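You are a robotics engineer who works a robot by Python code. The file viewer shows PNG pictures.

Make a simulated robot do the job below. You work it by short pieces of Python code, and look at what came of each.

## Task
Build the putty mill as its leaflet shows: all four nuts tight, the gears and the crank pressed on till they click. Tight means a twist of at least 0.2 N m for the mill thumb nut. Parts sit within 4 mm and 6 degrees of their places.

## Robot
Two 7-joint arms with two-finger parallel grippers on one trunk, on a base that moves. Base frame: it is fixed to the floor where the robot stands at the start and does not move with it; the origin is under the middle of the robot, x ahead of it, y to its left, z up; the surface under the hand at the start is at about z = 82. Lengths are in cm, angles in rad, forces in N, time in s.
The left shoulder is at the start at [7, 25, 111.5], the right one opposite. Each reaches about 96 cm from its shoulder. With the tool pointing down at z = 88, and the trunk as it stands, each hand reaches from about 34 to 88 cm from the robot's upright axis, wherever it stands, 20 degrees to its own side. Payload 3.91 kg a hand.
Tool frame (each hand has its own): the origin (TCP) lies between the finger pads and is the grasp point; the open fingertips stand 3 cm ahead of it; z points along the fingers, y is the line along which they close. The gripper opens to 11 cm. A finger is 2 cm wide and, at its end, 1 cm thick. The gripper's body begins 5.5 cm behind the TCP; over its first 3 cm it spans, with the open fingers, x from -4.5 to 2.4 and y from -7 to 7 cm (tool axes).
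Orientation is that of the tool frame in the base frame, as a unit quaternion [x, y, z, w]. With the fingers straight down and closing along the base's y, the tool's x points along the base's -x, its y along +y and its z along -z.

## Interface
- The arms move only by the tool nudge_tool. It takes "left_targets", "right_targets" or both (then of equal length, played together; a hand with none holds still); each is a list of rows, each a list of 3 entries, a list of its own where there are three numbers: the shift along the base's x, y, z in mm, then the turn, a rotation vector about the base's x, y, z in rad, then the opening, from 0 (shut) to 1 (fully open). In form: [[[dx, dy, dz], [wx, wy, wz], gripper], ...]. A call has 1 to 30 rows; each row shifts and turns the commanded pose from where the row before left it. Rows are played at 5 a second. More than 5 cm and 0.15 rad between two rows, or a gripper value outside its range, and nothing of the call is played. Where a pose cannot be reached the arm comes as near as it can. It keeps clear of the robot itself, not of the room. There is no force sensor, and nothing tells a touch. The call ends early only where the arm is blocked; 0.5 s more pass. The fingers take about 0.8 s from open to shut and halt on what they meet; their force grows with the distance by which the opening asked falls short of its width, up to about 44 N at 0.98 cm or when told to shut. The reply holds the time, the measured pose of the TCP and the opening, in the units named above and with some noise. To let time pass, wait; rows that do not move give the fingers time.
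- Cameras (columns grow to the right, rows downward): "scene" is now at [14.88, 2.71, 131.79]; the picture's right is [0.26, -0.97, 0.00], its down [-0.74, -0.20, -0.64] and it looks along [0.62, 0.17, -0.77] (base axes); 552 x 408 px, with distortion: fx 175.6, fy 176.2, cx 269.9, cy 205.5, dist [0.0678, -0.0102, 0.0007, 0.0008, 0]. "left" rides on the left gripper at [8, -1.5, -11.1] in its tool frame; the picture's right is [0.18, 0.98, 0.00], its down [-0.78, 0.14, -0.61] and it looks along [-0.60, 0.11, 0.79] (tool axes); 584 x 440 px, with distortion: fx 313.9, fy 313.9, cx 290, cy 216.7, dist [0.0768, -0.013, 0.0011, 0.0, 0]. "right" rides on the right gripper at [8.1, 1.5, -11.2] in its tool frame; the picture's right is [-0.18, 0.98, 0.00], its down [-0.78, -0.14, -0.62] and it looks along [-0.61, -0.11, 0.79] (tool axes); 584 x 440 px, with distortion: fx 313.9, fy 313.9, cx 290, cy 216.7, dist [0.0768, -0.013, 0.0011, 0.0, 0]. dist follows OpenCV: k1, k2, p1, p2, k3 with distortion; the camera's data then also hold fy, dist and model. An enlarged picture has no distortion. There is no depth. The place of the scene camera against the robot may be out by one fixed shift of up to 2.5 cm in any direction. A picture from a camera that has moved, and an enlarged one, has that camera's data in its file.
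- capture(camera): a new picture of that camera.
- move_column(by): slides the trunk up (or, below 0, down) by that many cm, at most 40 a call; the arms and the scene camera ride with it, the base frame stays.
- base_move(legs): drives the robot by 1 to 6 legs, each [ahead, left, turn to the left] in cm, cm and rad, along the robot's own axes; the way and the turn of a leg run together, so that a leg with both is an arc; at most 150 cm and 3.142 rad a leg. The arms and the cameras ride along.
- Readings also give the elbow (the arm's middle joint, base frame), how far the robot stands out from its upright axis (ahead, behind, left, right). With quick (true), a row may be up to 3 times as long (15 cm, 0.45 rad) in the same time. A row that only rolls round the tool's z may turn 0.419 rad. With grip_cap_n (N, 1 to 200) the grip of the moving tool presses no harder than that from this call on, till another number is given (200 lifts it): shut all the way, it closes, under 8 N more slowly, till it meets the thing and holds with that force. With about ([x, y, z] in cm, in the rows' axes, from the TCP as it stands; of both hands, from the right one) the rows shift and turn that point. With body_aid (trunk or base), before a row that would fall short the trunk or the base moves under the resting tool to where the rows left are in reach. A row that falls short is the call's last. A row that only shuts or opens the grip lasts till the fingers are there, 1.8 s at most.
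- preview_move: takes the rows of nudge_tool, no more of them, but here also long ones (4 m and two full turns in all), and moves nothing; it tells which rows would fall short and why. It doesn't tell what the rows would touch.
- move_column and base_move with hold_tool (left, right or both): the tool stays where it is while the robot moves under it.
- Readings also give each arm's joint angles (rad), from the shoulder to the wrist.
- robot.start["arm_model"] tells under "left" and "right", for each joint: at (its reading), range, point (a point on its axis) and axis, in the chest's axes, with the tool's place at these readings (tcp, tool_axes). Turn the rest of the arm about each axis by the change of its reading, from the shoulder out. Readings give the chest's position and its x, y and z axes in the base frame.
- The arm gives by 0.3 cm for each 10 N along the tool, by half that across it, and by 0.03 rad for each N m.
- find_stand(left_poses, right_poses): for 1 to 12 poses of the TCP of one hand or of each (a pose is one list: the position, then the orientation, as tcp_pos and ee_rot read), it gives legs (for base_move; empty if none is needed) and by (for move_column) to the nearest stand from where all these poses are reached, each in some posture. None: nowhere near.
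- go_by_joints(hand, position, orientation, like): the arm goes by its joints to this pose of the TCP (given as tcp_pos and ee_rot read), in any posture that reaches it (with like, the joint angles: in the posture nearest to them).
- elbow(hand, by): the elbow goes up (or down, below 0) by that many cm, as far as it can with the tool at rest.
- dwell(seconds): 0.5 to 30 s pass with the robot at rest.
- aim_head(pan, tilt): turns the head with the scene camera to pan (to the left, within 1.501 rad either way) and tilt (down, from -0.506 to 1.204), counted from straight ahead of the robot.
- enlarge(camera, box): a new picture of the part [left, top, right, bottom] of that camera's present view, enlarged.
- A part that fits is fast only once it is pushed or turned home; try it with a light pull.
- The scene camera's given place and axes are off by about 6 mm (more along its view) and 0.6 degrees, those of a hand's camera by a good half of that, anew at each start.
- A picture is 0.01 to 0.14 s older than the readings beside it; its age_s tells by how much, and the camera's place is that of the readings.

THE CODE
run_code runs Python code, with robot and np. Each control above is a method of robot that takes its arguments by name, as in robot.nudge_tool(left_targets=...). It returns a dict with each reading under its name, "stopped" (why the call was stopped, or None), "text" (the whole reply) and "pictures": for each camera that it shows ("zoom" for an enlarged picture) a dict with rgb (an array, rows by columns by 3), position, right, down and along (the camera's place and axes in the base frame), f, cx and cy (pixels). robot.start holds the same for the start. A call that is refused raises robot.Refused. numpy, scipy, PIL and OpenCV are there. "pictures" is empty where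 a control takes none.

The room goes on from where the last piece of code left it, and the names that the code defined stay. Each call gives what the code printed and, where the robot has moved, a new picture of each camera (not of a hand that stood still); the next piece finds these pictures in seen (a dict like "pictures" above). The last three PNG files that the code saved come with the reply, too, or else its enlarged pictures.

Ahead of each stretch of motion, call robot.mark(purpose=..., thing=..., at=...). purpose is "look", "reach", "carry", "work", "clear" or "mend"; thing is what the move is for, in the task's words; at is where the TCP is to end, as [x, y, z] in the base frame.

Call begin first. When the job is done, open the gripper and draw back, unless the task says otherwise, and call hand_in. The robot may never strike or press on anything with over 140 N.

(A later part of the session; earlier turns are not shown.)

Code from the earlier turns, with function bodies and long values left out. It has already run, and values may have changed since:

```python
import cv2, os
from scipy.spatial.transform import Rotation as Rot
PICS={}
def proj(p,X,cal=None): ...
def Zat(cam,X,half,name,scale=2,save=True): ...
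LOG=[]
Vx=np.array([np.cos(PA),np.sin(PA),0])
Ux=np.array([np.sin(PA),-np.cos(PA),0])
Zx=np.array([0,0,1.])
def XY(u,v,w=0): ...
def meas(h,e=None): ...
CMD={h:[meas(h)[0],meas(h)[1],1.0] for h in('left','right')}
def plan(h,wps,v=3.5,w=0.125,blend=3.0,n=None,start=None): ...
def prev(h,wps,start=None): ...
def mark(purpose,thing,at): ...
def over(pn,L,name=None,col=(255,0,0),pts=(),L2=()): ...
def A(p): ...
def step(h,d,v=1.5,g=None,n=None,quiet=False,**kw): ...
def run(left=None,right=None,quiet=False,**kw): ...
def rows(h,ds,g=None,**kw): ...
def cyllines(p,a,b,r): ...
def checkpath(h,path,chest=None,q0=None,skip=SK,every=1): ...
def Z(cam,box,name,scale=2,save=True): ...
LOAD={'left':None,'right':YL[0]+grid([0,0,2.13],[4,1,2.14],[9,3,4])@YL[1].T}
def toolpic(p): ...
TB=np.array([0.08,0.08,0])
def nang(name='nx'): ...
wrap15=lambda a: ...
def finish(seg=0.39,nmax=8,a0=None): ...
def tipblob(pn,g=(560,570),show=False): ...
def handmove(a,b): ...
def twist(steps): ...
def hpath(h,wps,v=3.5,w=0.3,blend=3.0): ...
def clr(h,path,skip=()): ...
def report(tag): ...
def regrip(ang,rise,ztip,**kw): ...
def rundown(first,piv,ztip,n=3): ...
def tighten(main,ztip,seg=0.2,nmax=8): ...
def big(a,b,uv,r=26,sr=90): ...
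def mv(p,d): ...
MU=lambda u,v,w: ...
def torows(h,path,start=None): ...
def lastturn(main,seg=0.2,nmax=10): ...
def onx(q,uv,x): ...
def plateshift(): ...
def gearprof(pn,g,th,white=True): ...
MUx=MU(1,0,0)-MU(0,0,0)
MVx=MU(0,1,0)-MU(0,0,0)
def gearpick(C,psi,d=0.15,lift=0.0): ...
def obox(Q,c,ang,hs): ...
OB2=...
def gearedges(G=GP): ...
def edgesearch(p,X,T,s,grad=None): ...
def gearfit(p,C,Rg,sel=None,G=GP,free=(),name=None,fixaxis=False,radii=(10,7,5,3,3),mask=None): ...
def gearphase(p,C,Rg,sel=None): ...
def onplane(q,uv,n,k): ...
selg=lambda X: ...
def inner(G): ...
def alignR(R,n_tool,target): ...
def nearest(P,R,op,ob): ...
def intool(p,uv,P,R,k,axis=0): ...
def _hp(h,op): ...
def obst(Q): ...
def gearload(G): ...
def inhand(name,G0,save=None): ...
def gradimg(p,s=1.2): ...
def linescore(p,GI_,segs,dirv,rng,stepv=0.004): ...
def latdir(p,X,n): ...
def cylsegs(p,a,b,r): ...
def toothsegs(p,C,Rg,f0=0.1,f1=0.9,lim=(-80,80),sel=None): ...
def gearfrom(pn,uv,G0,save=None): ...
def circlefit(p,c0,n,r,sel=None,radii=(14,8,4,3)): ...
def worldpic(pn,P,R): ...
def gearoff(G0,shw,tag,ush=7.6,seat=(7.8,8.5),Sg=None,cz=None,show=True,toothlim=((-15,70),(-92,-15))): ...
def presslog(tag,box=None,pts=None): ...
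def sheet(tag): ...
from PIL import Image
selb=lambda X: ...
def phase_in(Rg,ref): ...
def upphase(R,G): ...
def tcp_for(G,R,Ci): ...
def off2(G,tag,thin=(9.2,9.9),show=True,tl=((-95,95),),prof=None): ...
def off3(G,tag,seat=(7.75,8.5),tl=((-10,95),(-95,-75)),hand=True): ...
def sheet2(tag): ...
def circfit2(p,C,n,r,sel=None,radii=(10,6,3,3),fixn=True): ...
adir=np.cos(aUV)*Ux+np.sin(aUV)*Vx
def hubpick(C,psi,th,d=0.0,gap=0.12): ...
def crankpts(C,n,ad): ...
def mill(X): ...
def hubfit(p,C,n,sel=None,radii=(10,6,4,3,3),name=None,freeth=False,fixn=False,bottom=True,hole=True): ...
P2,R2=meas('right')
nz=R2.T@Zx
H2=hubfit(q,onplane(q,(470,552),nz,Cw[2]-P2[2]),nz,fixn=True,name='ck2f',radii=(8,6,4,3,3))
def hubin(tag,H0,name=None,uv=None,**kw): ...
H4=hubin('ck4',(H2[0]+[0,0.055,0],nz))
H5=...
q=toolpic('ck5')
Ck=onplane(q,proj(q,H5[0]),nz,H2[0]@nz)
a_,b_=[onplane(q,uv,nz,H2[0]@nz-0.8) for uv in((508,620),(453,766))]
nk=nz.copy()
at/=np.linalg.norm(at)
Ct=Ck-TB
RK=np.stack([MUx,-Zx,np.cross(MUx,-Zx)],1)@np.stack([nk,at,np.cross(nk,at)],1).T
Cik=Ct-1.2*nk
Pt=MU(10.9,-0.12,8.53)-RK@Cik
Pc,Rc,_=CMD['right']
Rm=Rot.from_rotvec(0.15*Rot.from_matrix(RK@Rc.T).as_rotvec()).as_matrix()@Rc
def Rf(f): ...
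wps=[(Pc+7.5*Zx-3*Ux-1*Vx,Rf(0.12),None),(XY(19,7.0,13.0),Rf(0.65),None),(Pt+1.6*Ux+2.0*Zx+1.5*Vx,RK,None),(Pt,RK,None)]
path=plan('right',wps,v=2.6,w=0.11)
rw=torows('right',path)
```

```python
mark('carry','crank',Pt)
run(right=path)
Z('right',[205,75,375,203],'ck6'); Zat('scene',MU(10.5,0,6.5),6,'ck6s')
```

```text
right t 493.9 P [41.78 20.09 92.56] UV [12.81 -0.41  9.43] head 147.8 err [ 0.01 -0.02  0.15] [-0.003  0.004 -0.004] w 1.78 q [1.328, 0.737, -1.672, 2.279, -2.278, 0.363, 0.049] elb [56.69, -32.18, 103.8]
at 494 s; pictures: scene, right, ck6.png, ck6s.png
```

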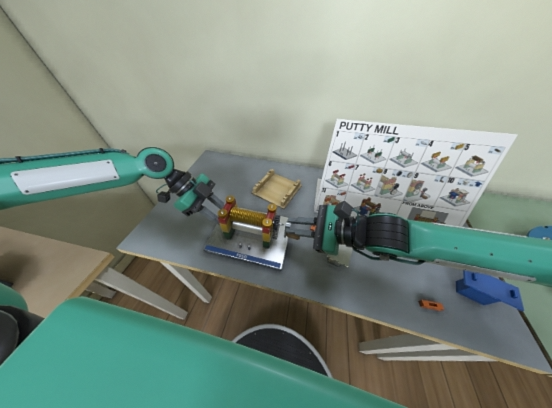

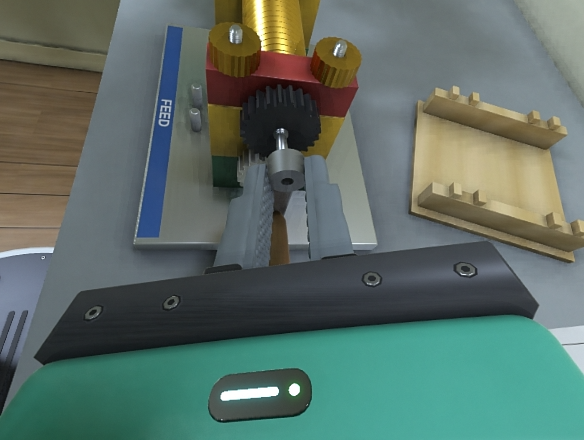

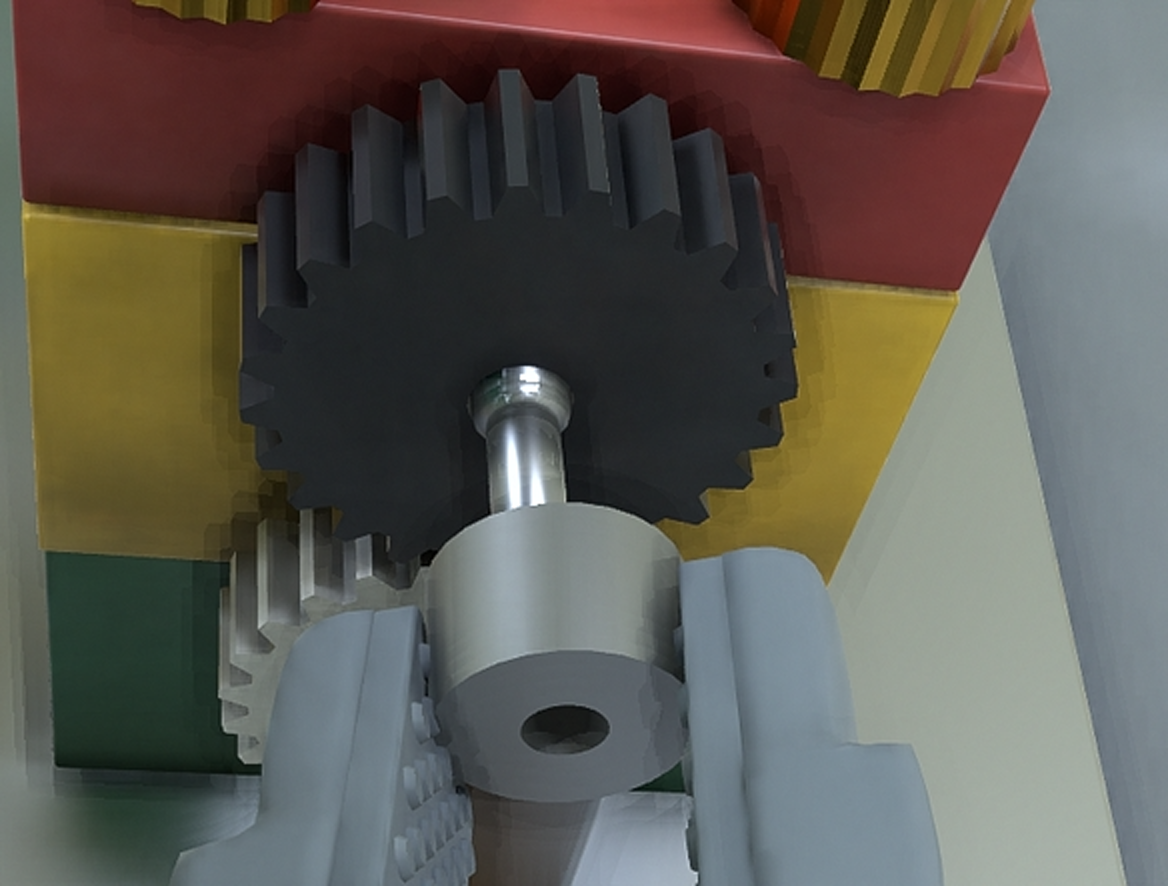

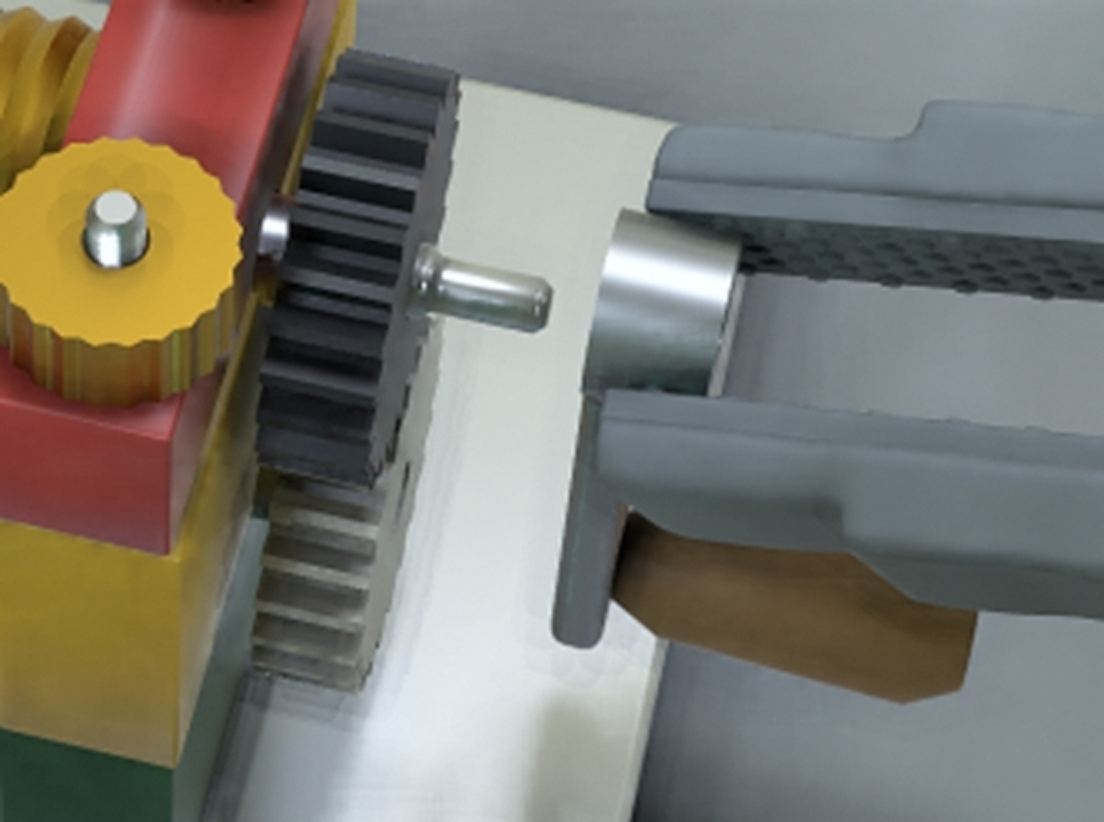

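```python
def crankoff(tag,Gg=None,show=True,scene=True):
    P,R=meas('right'); Z('right',[225,75,345,200],tag,save=False); q=toolpic(tag); ux=R.T@MUx
    H=hubfit(q,Ck,nk,bottom=False,fixn=True,radii=(6,4,3,2),sel=lambda X:np.abs(X[:,1]-Ck[1])<0.8)
    Hn=hubfit(q,H[0],nk,bottom=False,radii=(3,2),sel=lambda X:np.abs(X[:,1]-Ck[1])<0.85)
    q2=dict(q); q2['rgb']=(255*(q['rgb']/255.)**0.5).astype(np.uint8)
    hubuv=proj(q,H[0]-1.2*nk); rad=np.linalg.norm(proj(q,H[0]+[0,1,0])-proj(q,H[0]))
    def sel(X):
        uv=proj(q,X); return (np.linalg.norm(X-X[-36:].mean(0),axis=1)>1)&(uv[:,1]<hubuv[1]-0.62*rad)
    res=[]
    C00=R.T@(MU(8.78,-0.12,8.53)-P)+TB if Gg is None else R.T@(Gg[0]-P)+TB
    Rg0=R.T@np.stack([MVx,Zx,MUx],1)
    for d1 in(-0.15,0,0.15):
        for d2 in(-0.15,0,0.15):
            C=C00+d1*Rg0[:,0]+d2*Rg0[:,1]; g=gearfit(q2,C,gearphase(q2,C,Rg0,sel),sel=sel,fixaxis=True,radii=(9,6,4,3,3)); res.append((np.mean(edgesearch(q2,*(lambda E:(g[0]+E[0]@g[1].T,E[1]@g[1].T))(gearedges()),1.0)[2][:-36]),g))
    g=max(res,key=lambda r:r[0])[1]; g=gearfit(q2,g[0],g[1],sel=sel,fixaxis=True,radii=(3,2),name='a' if show else None); gf=gearfit(q2,g[0],g[1],sel=sel,radii=(3,2))
    Ci=H[0]-1.2*nk; f=lambda d:np.array([(R@d)@MUx,(R@d)@MVx,(R@d)[2]]).round(3)
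    print('hub',H[0],H[3],'axis(free)',f(Hn[1]),'axis',f(nk),'| gear',g[3:],'axis free',f(gf[1][:,2]),'\n hub inner - gear face (U,V,w)',f(Ci-g[0]),f(Ci-gf[0]),'reading',mill(P+R@(Ci-TB)).round(2))
    if scene:
        p=A(Zat('scene',MU(10.2,0,8.15),4,tag+'s',save=False)); gi=gradimg(p); ls=latdir(p,MU(10,0.05,8.15),MUx); Cw=P+R@(Ci-TB)
        s_sh=linescore(p,gi,cylsegs(p,MU(9.2,0.05,8.15),MU(9.8,0.05,8.15),0.3),ls,0.15)
        sg=[s for s in cylsegs(p,Cw-0.1*MUx,Cw+0.15*MUx,0.997) if (s[0]-Cw)@ls>0]; s_h=linescore(p,gi,sg,ls,0.3)
        ds=(Cw+s_h[0]*ls-MU(10,0.05,8.15)-s_sh[0]*ls)@ls; print('scene lateral',round(ds,3),'hand predicts',((R@(Ci-g[0]))@ls).round(3),np.round(s_sh,2),np.round(s_h,2))
        if show: over(tag+'s',cyllines(p,MU(9.0,0.05,8.15)+s_sh[0]*ls,MU(10.2,0.05,8.15)+s_sh[0]*ls,0.3),'b',L2=cyllines(p,Cw+s_h[0]*ls,Cw+s_h[0]*ls+1.2*MUx,0.997))
    return (P+R@(g[0]-TB),),f(Ci-g[0])
Gg,o=crankoff('ck7')
```

```text
hub [0.2464 0.0592 2.3147] 0.46 axis(free) [ 1.    -0.017 -0.003] axis [ 1.    -0.004  0.001] | gear (np.float64(0.06), np.int64(97)) axis free [ 1.    -0.001  0.001] 
 hub inner - gear face (U,V,w) [2.027 0.114 0.128] [2.029 0.114 0.131] reading [10.9  -0.1   8.63]
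scene lateral 0.183 hand predicts 0.167 [-0.03  3.2 ] [-0.    4.11]
at 494 s; pictures: a.png, b.png
```

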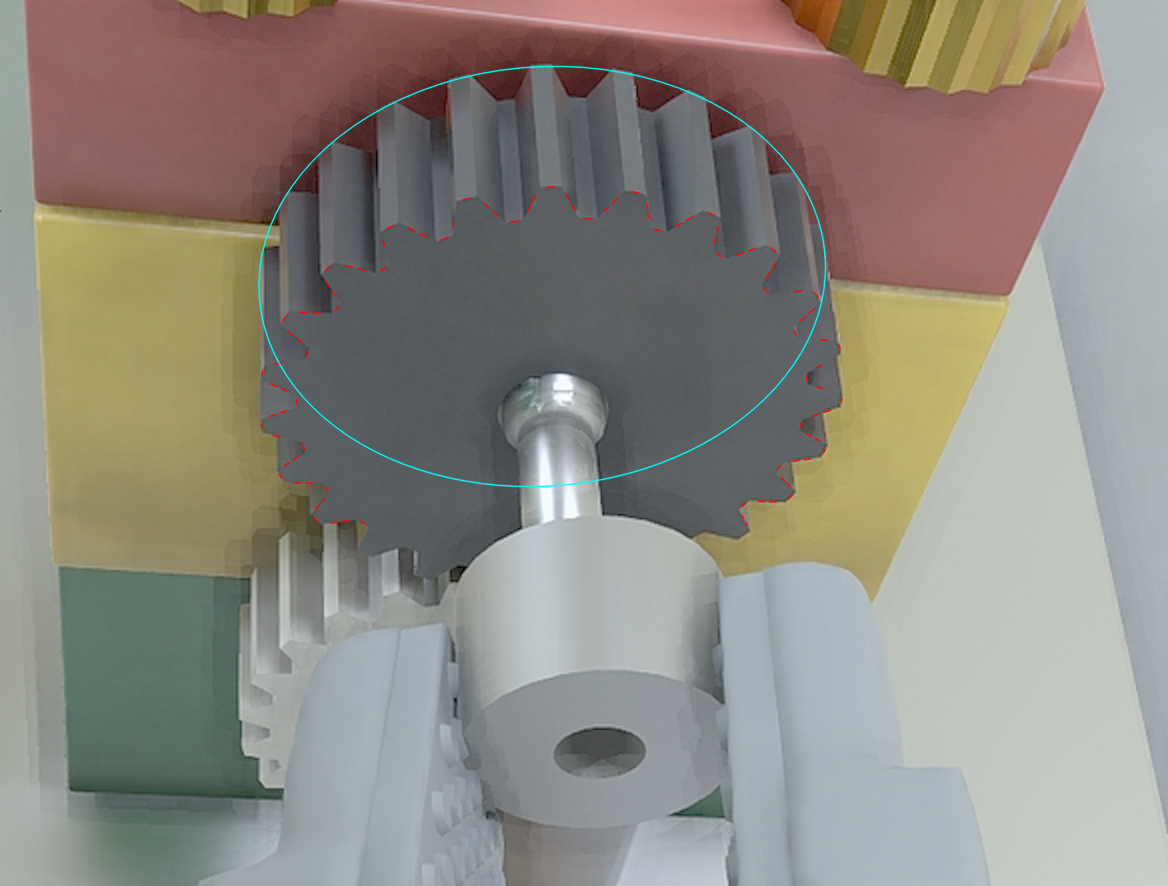

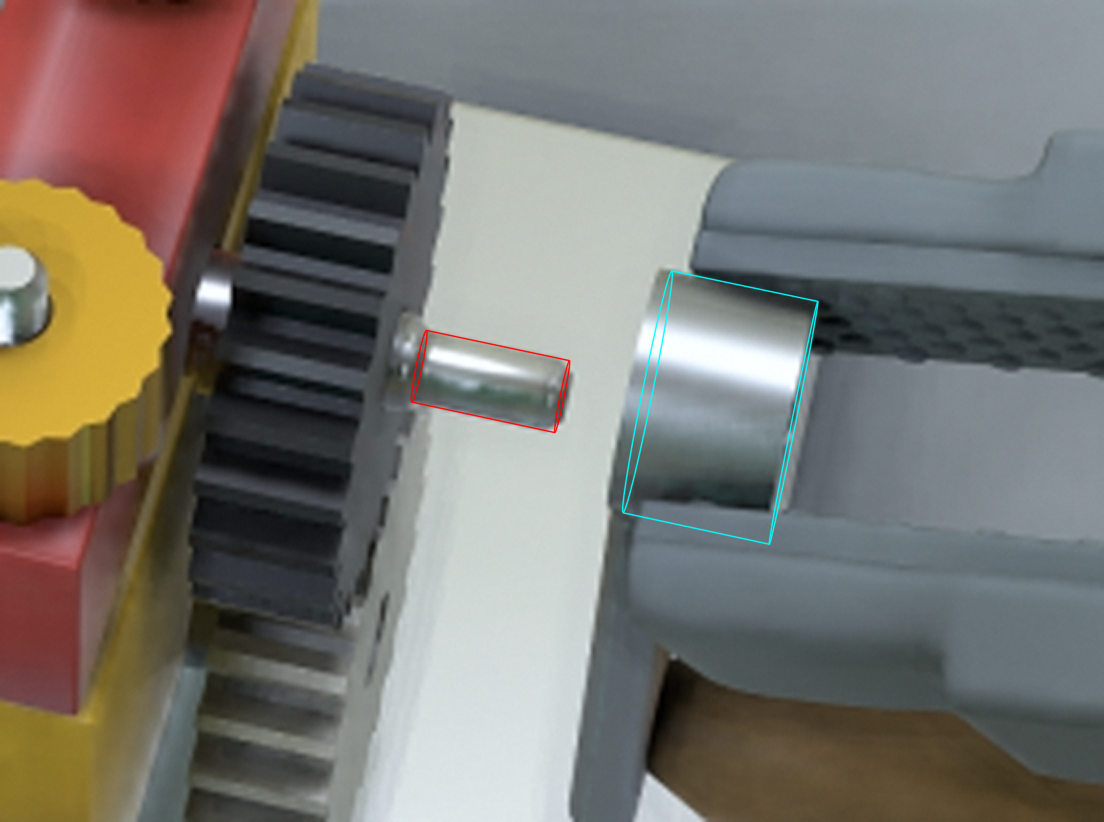

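```python
mark('carry','crank',CMD['right'][0]-1.9*MUx)
step('right',-0.11*MVx-0.13*Zx-0.38*MUx,n=3)
Gg,o=crankoff('ck8',Gg)
```

```text
right t 494.7 P [41.59 20.54 92.35] UV [12.32 -0.42  9.22] head 147.7 err [0.07 0.12 0.07] [-0.004  0.006 -0.003] w 1.78 q [1.312, 0.726, -1.66, 2.278, -2.293, 0.377, 0.059] elb [57.1, -31.78, 103.35]
hub [0.2508 0.0604 2.3078] 0.49 axis(free) [ 1.    -0.014 -0.002] axis [ 1.    -0.003  0.001] | gear (np.float64(0.03), np.int64(92)) axis free [1.    0.001 0.   ] 
 hub inner - gear face (U,V,w) [ 1.674 -0.073 -0.045] [ 1.672 -0.072 -0.046] reading [10.41 -0.11  8.43]
scene lateral -0.062 hand predicts -0.086 [-0.03  3.15] [-0.12  7.38]
at 495 s; pictures: scene, a.png, b.png
```

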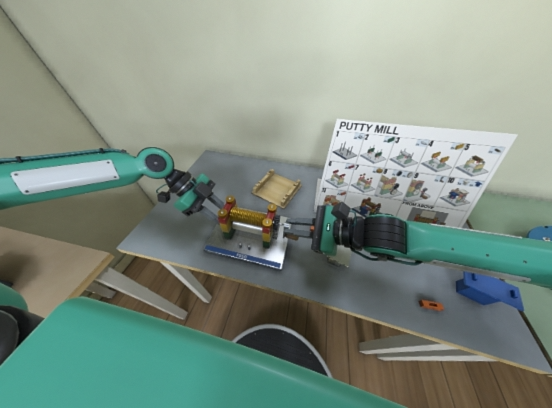

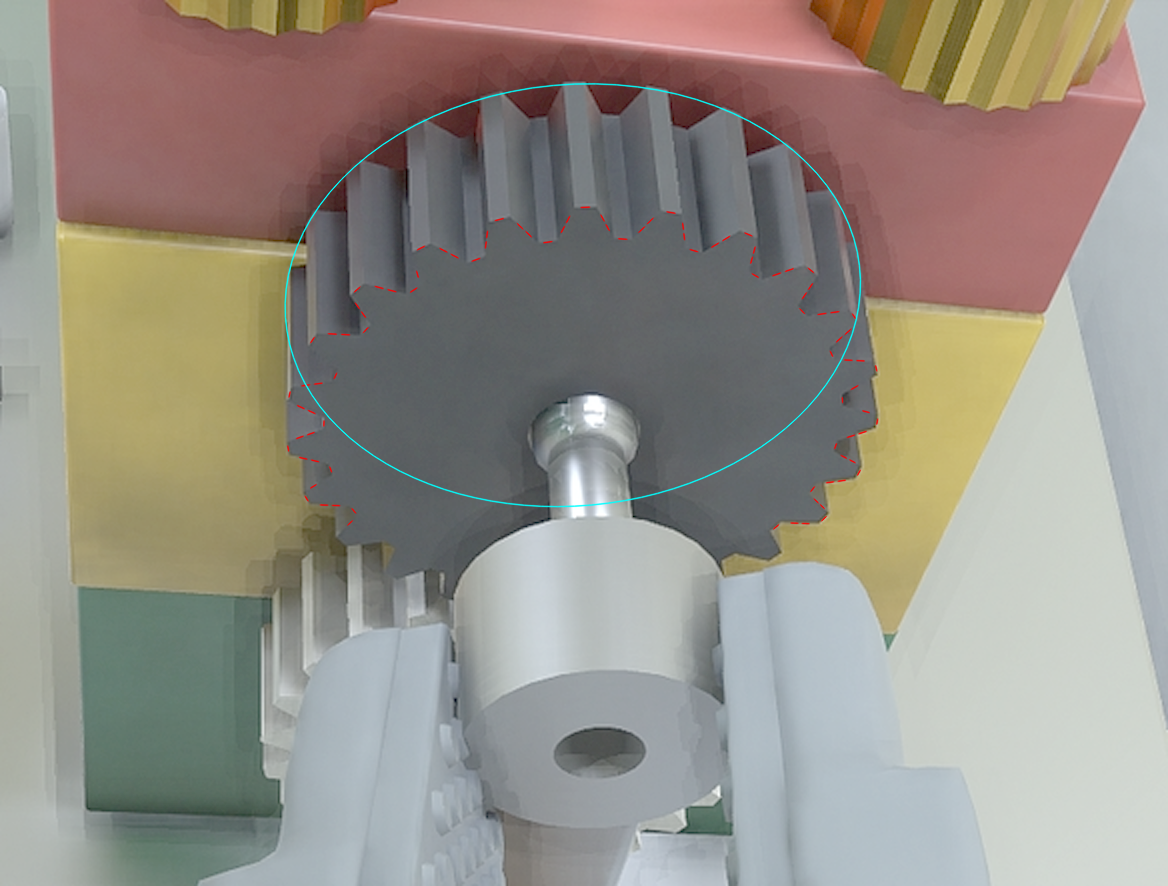

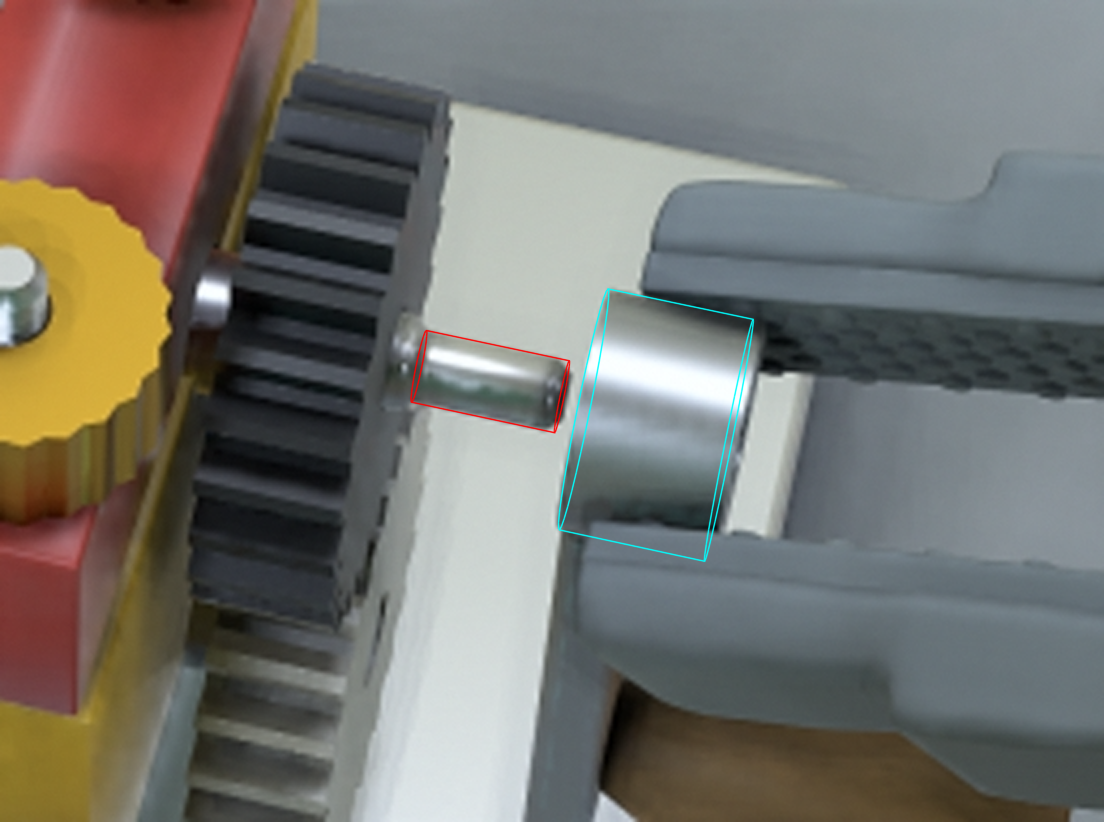

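```python
mark('work','crank',CMD['right'][0]-1.7*MUx)
rows('right',[0.05*MVx+0.02*Zx-0.12*MUx,-0.25*MUx,-0.33*MUx,-0.25*MUx])
BS3=PICS['ck8s']['box']
def sheet3(tag):
    a=Z('right',[258,140,316,198],tag+'h',save=False)['rgb']; b=Z('scene',BS3,tag+'s',save=False)['rgb']; c_=Z('left',[255,190,335,270],tag+'l',save=False)['rgb']
    f=lambda im:cv2.resize(im,(int(im.shape[1]*500/im.shape[0]),500),interpolation=cv2.INTER_AREA)
    P,R=meas('right'); Pl,_=meas('left'); e=P-CMD['right'][0]
    print(tag,'right err U %.2f V %.2f w %.2f'%(e@MUx,e@MVx,e[2]),'left err U %.2f'%((Pl-CMD['left'][0])@MUx),'w',LOG[-1]['right_gripper_width'])
    return np.concatenate([f(a),f(b),f(c_)],1)
u1=sheet3('n1'); Image.fromarray(u1).save('n1.png')
Gg,o=crankoff('ck9',Gg,show=False,scene=False)
```

```text
right t 495.9 P [41.14 21.43 92.4 ] UV [11.33 -0.52  9.27] head 147.6 err [-0.07  0.11  0.1 ] [-0.005  0.003 -0.005] w 1.78 q [1.306, 0.698, -1.655, 2.265, -2.321, 0.389, 0.086] elb [57.28, -30.69, 102.85]
n1 right err U -0.13 V -0.03 w 0.10 left err U -0.08 w 1.78
hub [0.2499 0.0603 2.3091] 0.47 axis(free) [ 1.    -0.017  0.001] axis [ 1.    -0.005  0.004] | gear (np.float64(0.92), np.int64(39)) axis free [ 1.     0.013 -0.005] 
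 hub inner - gear face (U,V,w) [ 0.693 -0.12  -0.179] [ 0.571 -0.059 -0.321] reading [ 9.42 -0.19  8.47]
at 496 s; pictures: scene, right, n1.png
```

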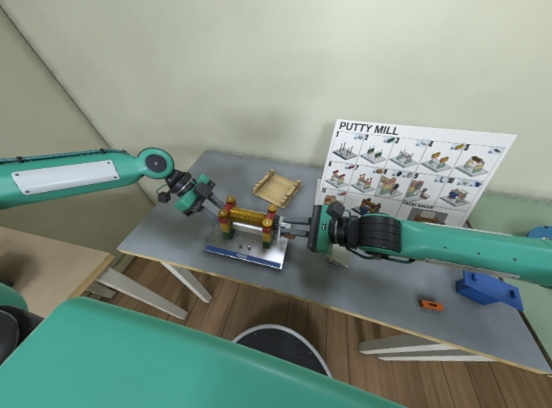

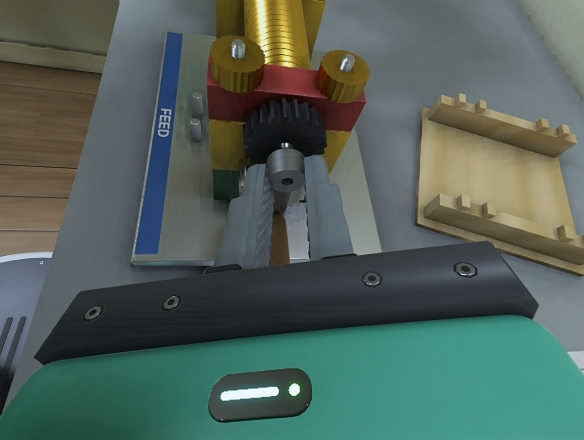

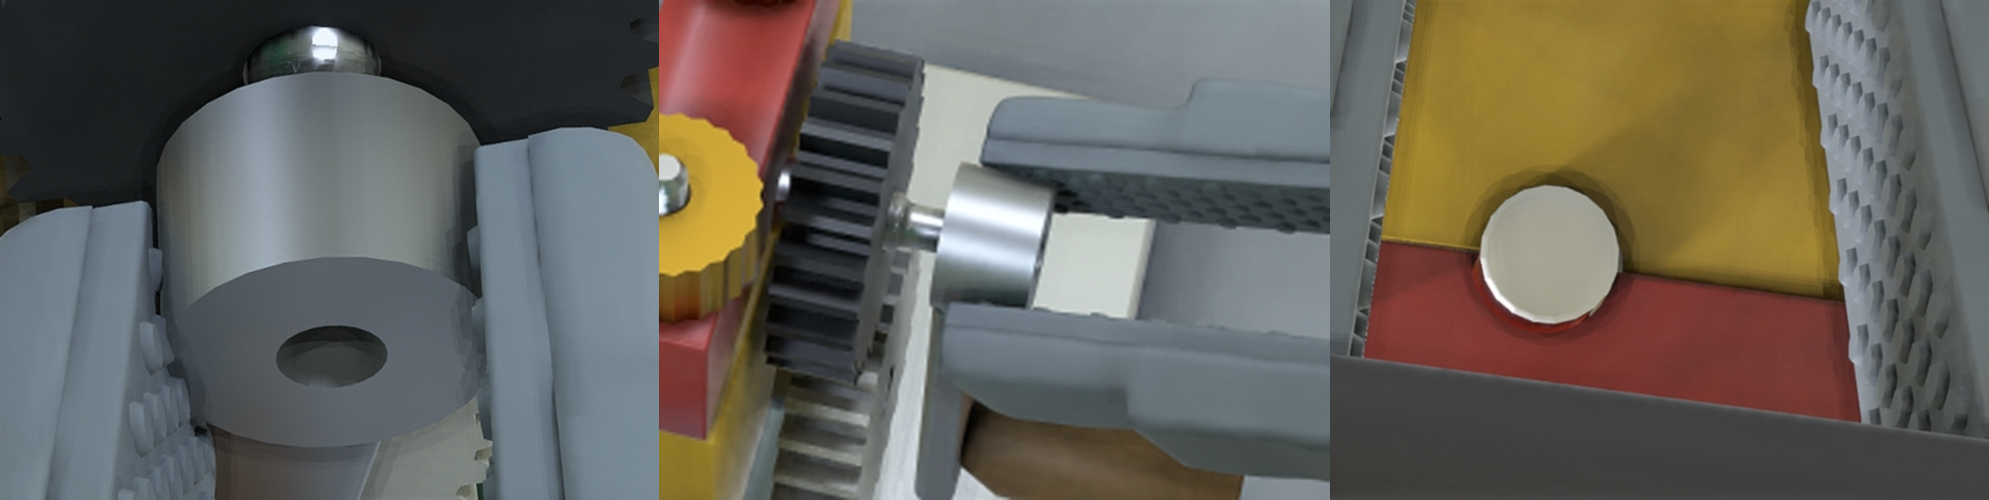

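```python
rows('right',[-0.1*MUx+0.02*MVx,-0.25*MUx,-0.3*MUx,-0.2*MUx,-0.1*MUx],grip_cap_n=30)
u2=sheet3('n2'); Image.fromarray(np.concatenate([u1,u2],0)).save('n2.png')
```

```text
right t 497.0 P [41.06 22.13 92.33] UV [10.65 -0.33  9.2 ] head 147.9 err [ 0.18 -0.08  0.03] [-0.005  0.003  0.001] w 1.78 q [1.3, 0.675, -1.648, 2.257, -2.321, 0.4, 0.087] elb [57.48, -29.77, 102.92]
n2 right err U 0.14 V 0.14 w 0.03 left err U -0.08 w 1.78
at 497 s; pictures: scene, right, n2.png
```

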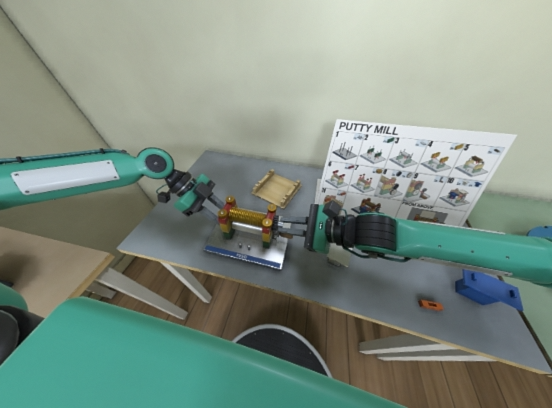

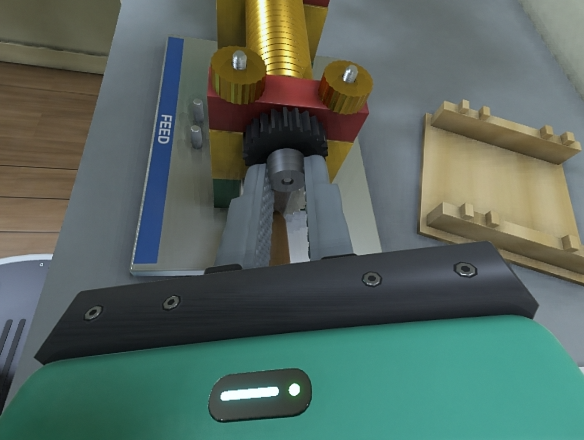

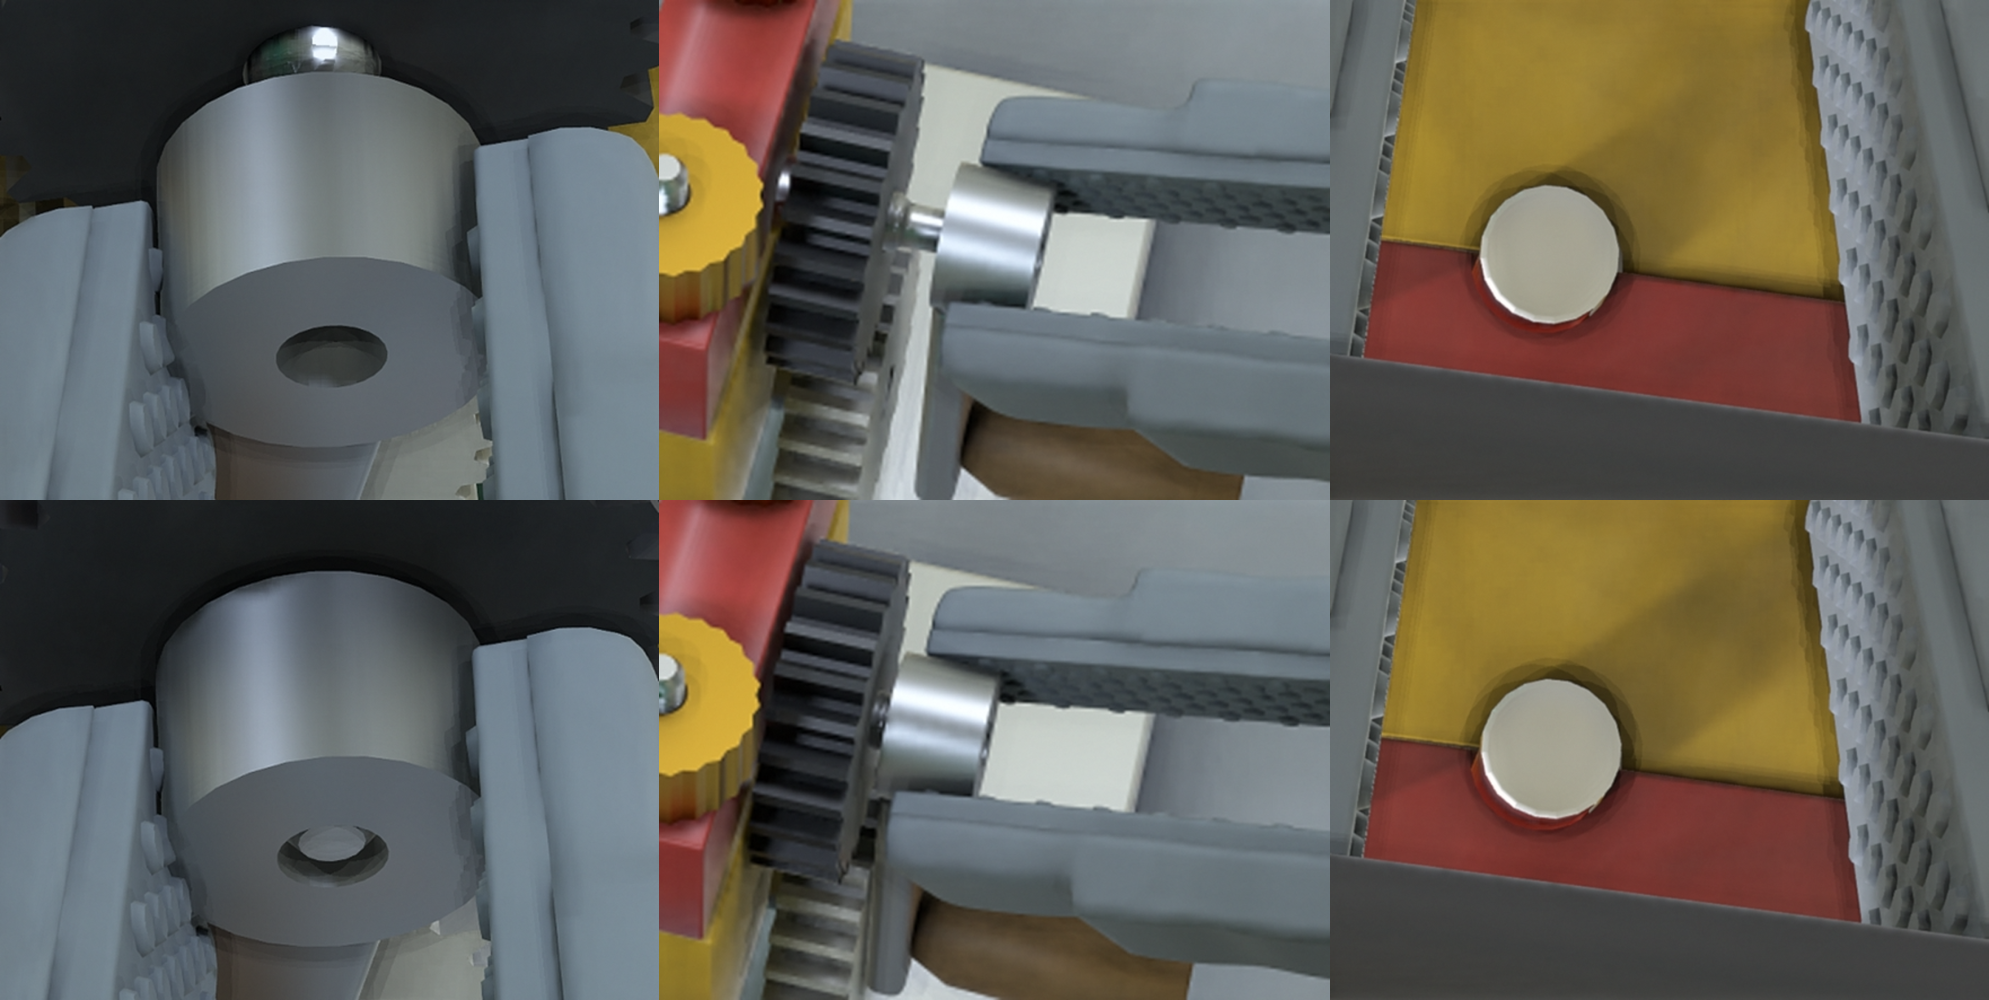

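```python
rows('right',[-0.15*MUx,-0.25*MUx,-0.2*MUx,-0.12*MUx])
u3=sheet3('n3'); Image.fromarray(np.concatenate([u2,u3],0)).save('n3.png')
```

```text
right t 498.1 P [41.05 22.15 92.36] UV [10.62 -0.33  9.23] head 147.2 err [ 0.44 -0.72  0.06] [-0.01   0.003 -0.005] w 1.78 q [1.297, 0.668, -1.637, 2.257, -2.327, 0.422, 0.096] elb [57.6, -29.76, 102.75]
n3 right err U 0.84 V 0.14 w 0.06 left err U -0.14 w 1.78
at 498 s; pictures: scene, n3.png
```

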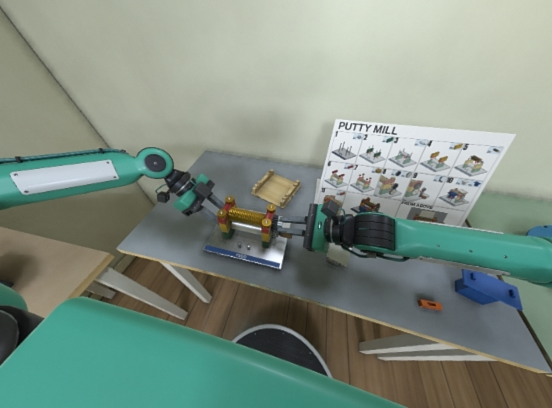

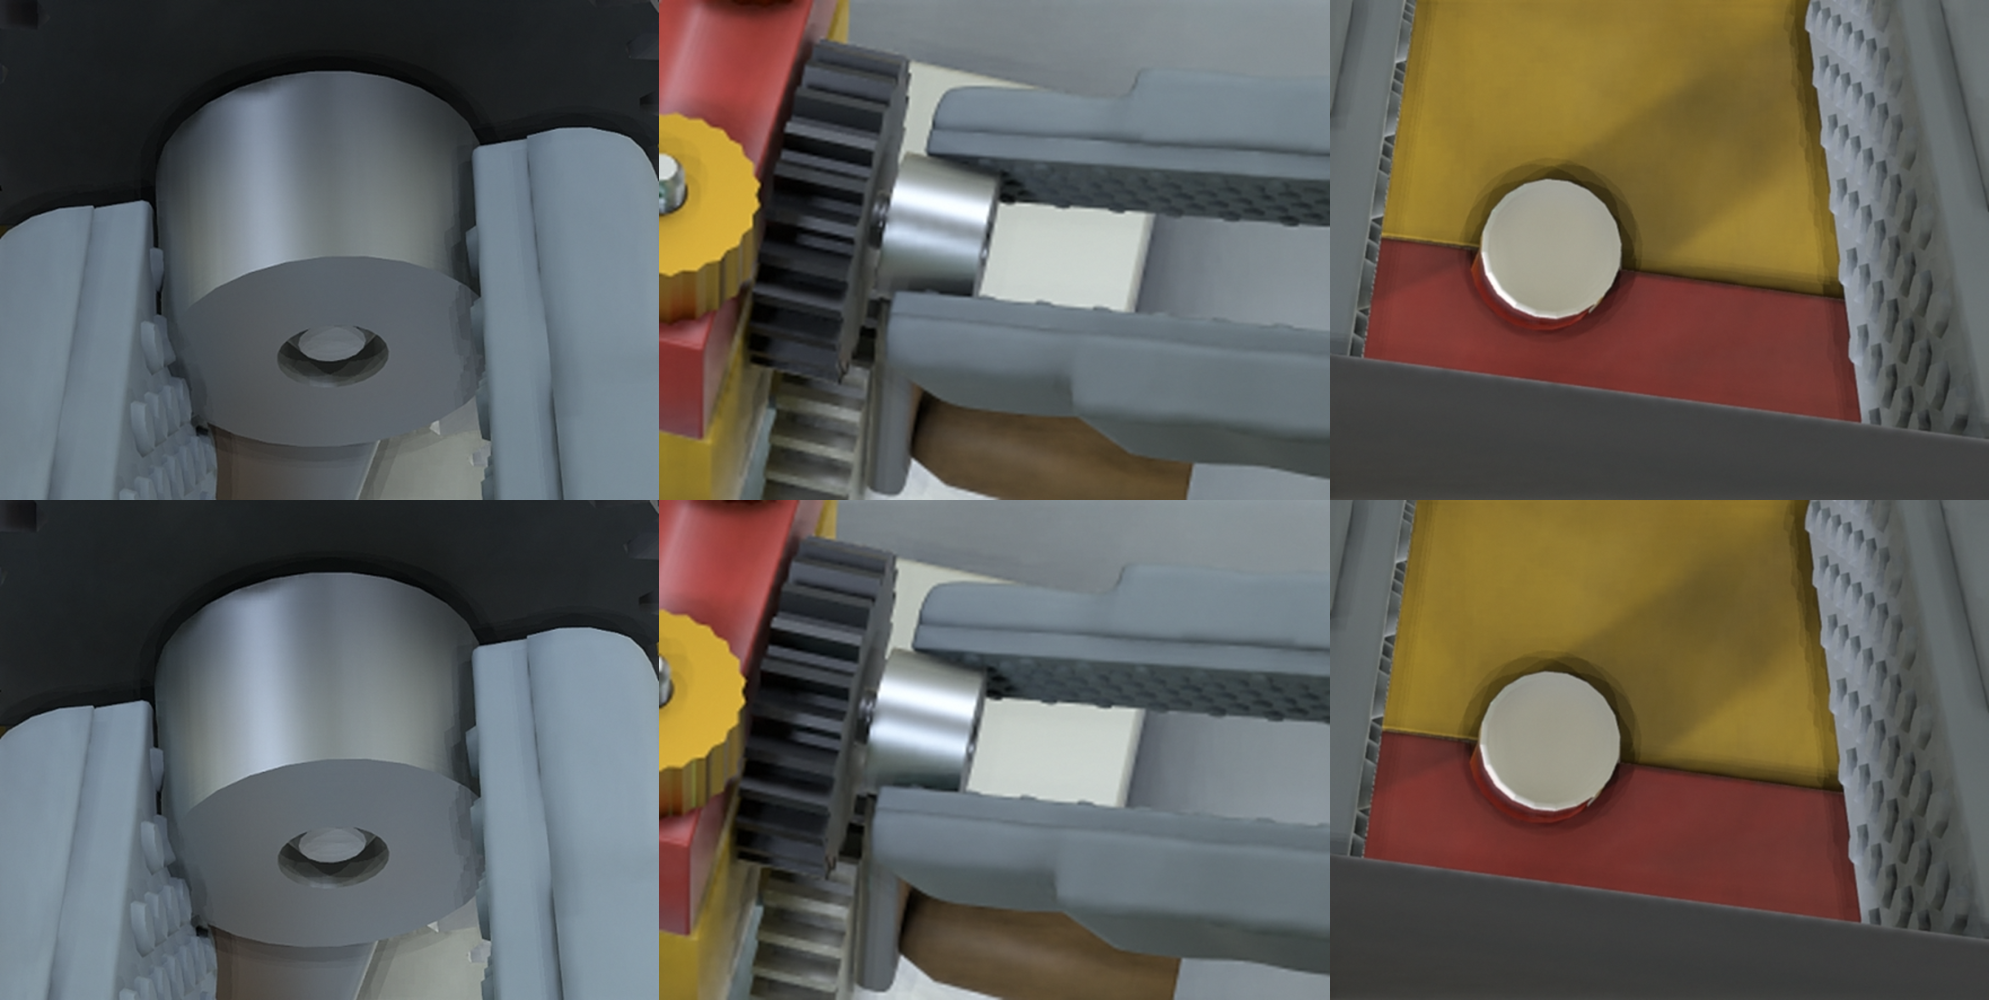

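```python
mark('work','crank',CMD['right'][0]+1.42*MUx)
step('right',1.42*MUx,n=5,quiet=True)
u4=sheet3('n4'); Image.fromarray(np.concatenate([u3,u4],0)).save('n4.png')
```

```text
n4 right err U -0.28 V -0.06 w 0.10 left err U -0.16 w 1.78
at 500 s; pictures: scene, n4.png
```

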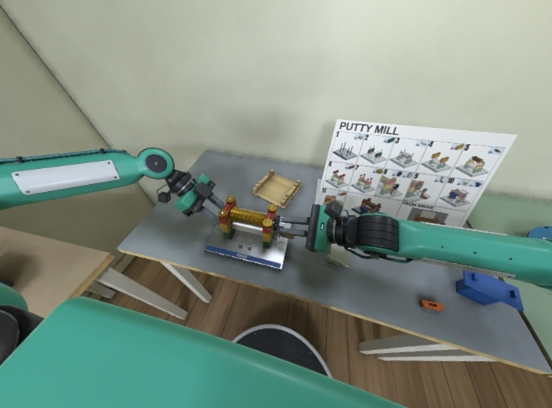

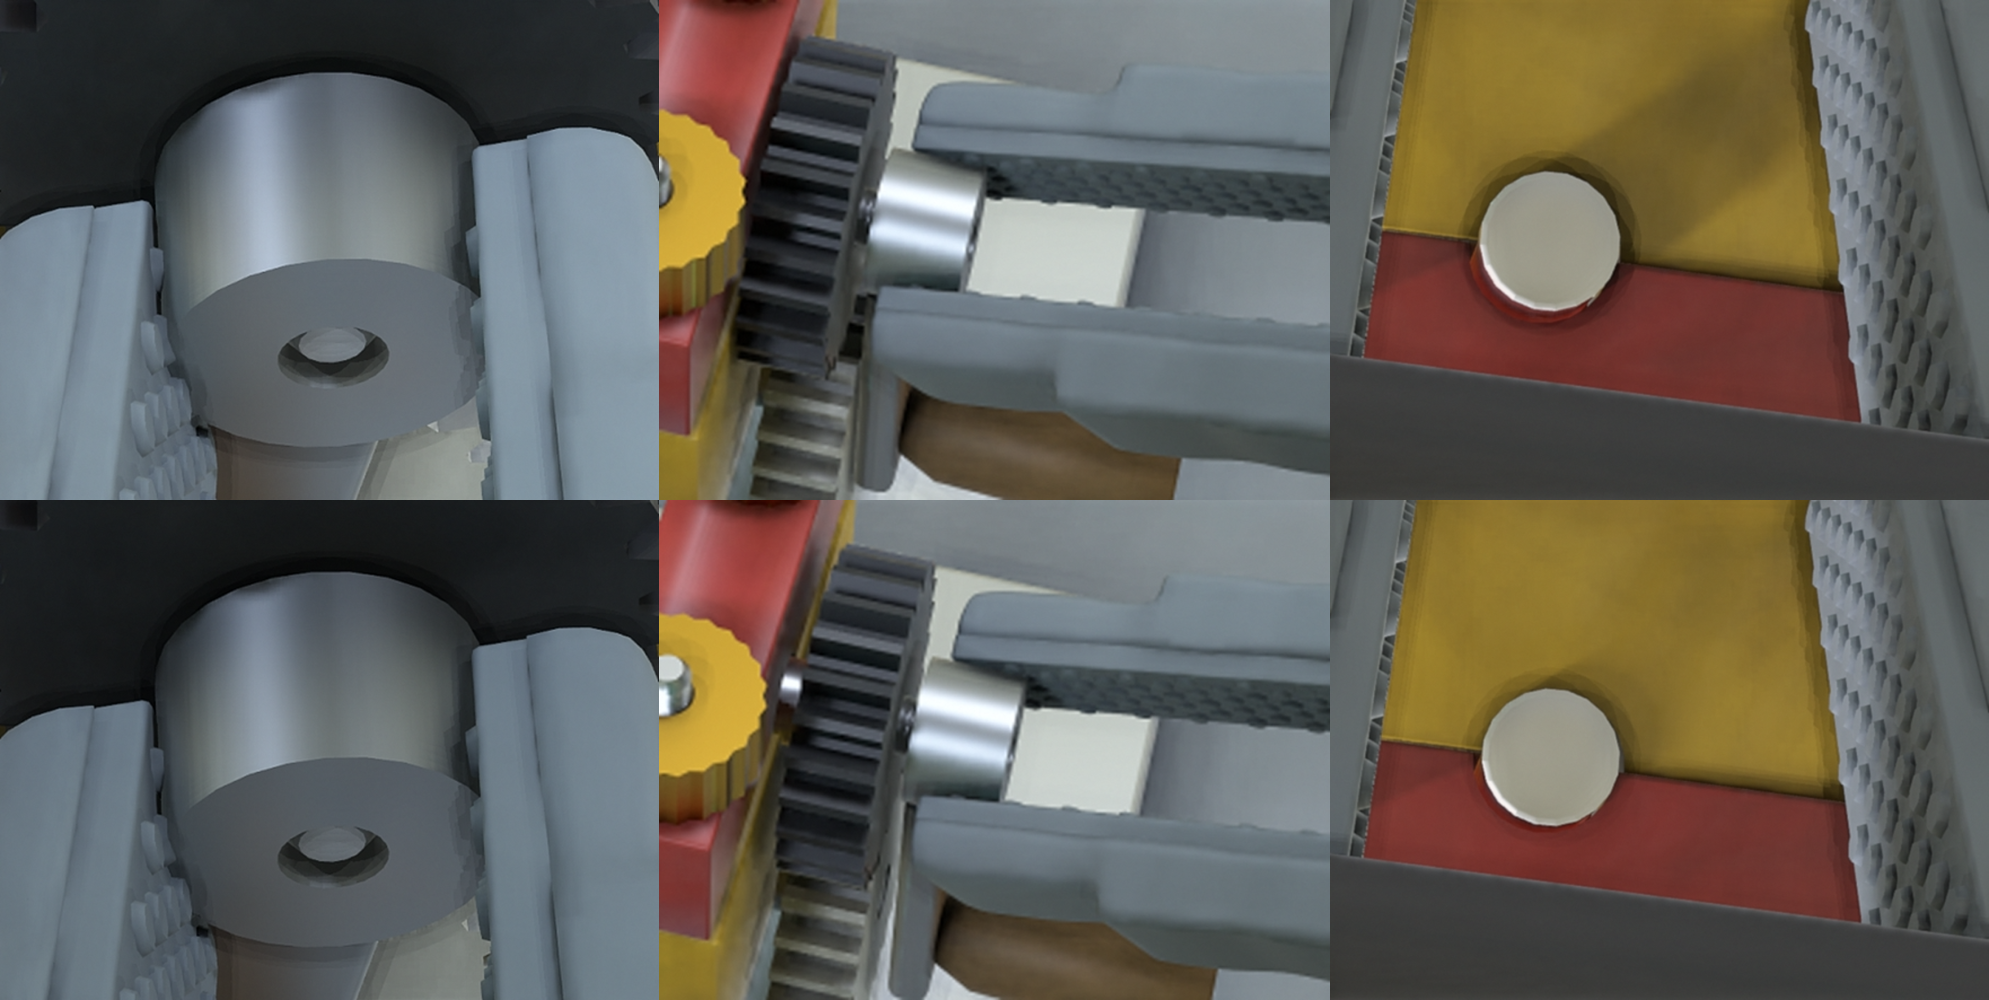

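```python
print(list(PICS.keys())[:140])
p=robot.capture(camera='scene')['pictures']['scene']
Z('scene',[318,160,400,222],'lf_a'); Z('scene',[400,165,482,228],'lf_b')
```

```text
['s_all', 's_lf', 's_rf', 'l_f', 'r_f', 'l_t', 'r_t', 's_t1', 's_t2', 's_pl', 's_m', 's_r', 'a', 'b', 'c', 's2_pl', 's2_m', 'l1', 'l2', 's3', 'l3', 's4', 'r1', 'l4', 's5', 's6', 'l5', 's7', 's8', 's9', 'l6', 's10', 'l7', 'lw', 'sw', 'r2', 'r3', 's11', 'l8', 't1', 't2', 's12', 's13', 'l9', 's14', 's15', 'r4', 'r5', 'r6', 's16', 't3', 't4', 's17', 'r_parts', 'r_parts2', 'l_gr', 'r7', 'r8', 'r9', 'r10', 's18', 'r11', 'r12', 'r_nut4', 'r13', 's19', 'l10', 'r14', 'l11', 't5', 't6', 't7', 't8', 'l12', 'l13', 's20', 'r15', 'l14', 's21', 't9', 'l15', 'r15b', 'r16', 'l16', 'r17', 's22', 't10', 't11', 's23', 'r18', 's24', 'r19', 'r20', 'r21', 't12', 't13', 't14', 'r22', 'r_shafts', 'l17', 's25', 't15', 't16', 'r23', 'l18', 'r24', 'r25', 'l25', 'r26', 'l26', 's26', 'l27', 's27', 'l28', 's28', 'l29', 's29', 'r29', 'l30', 's30', 'r30', 'l31', 's31', 'r31', 'l32', 'r32', 'na', 'nb', 'l33', 'r33', 'l34', 'r34', 'l34b', 'sref', 'l35', 's35', 'sx', 'nc', 'r36', 'l36b']
at 500 s; pictures: lf_a.png, lf_b.png
```

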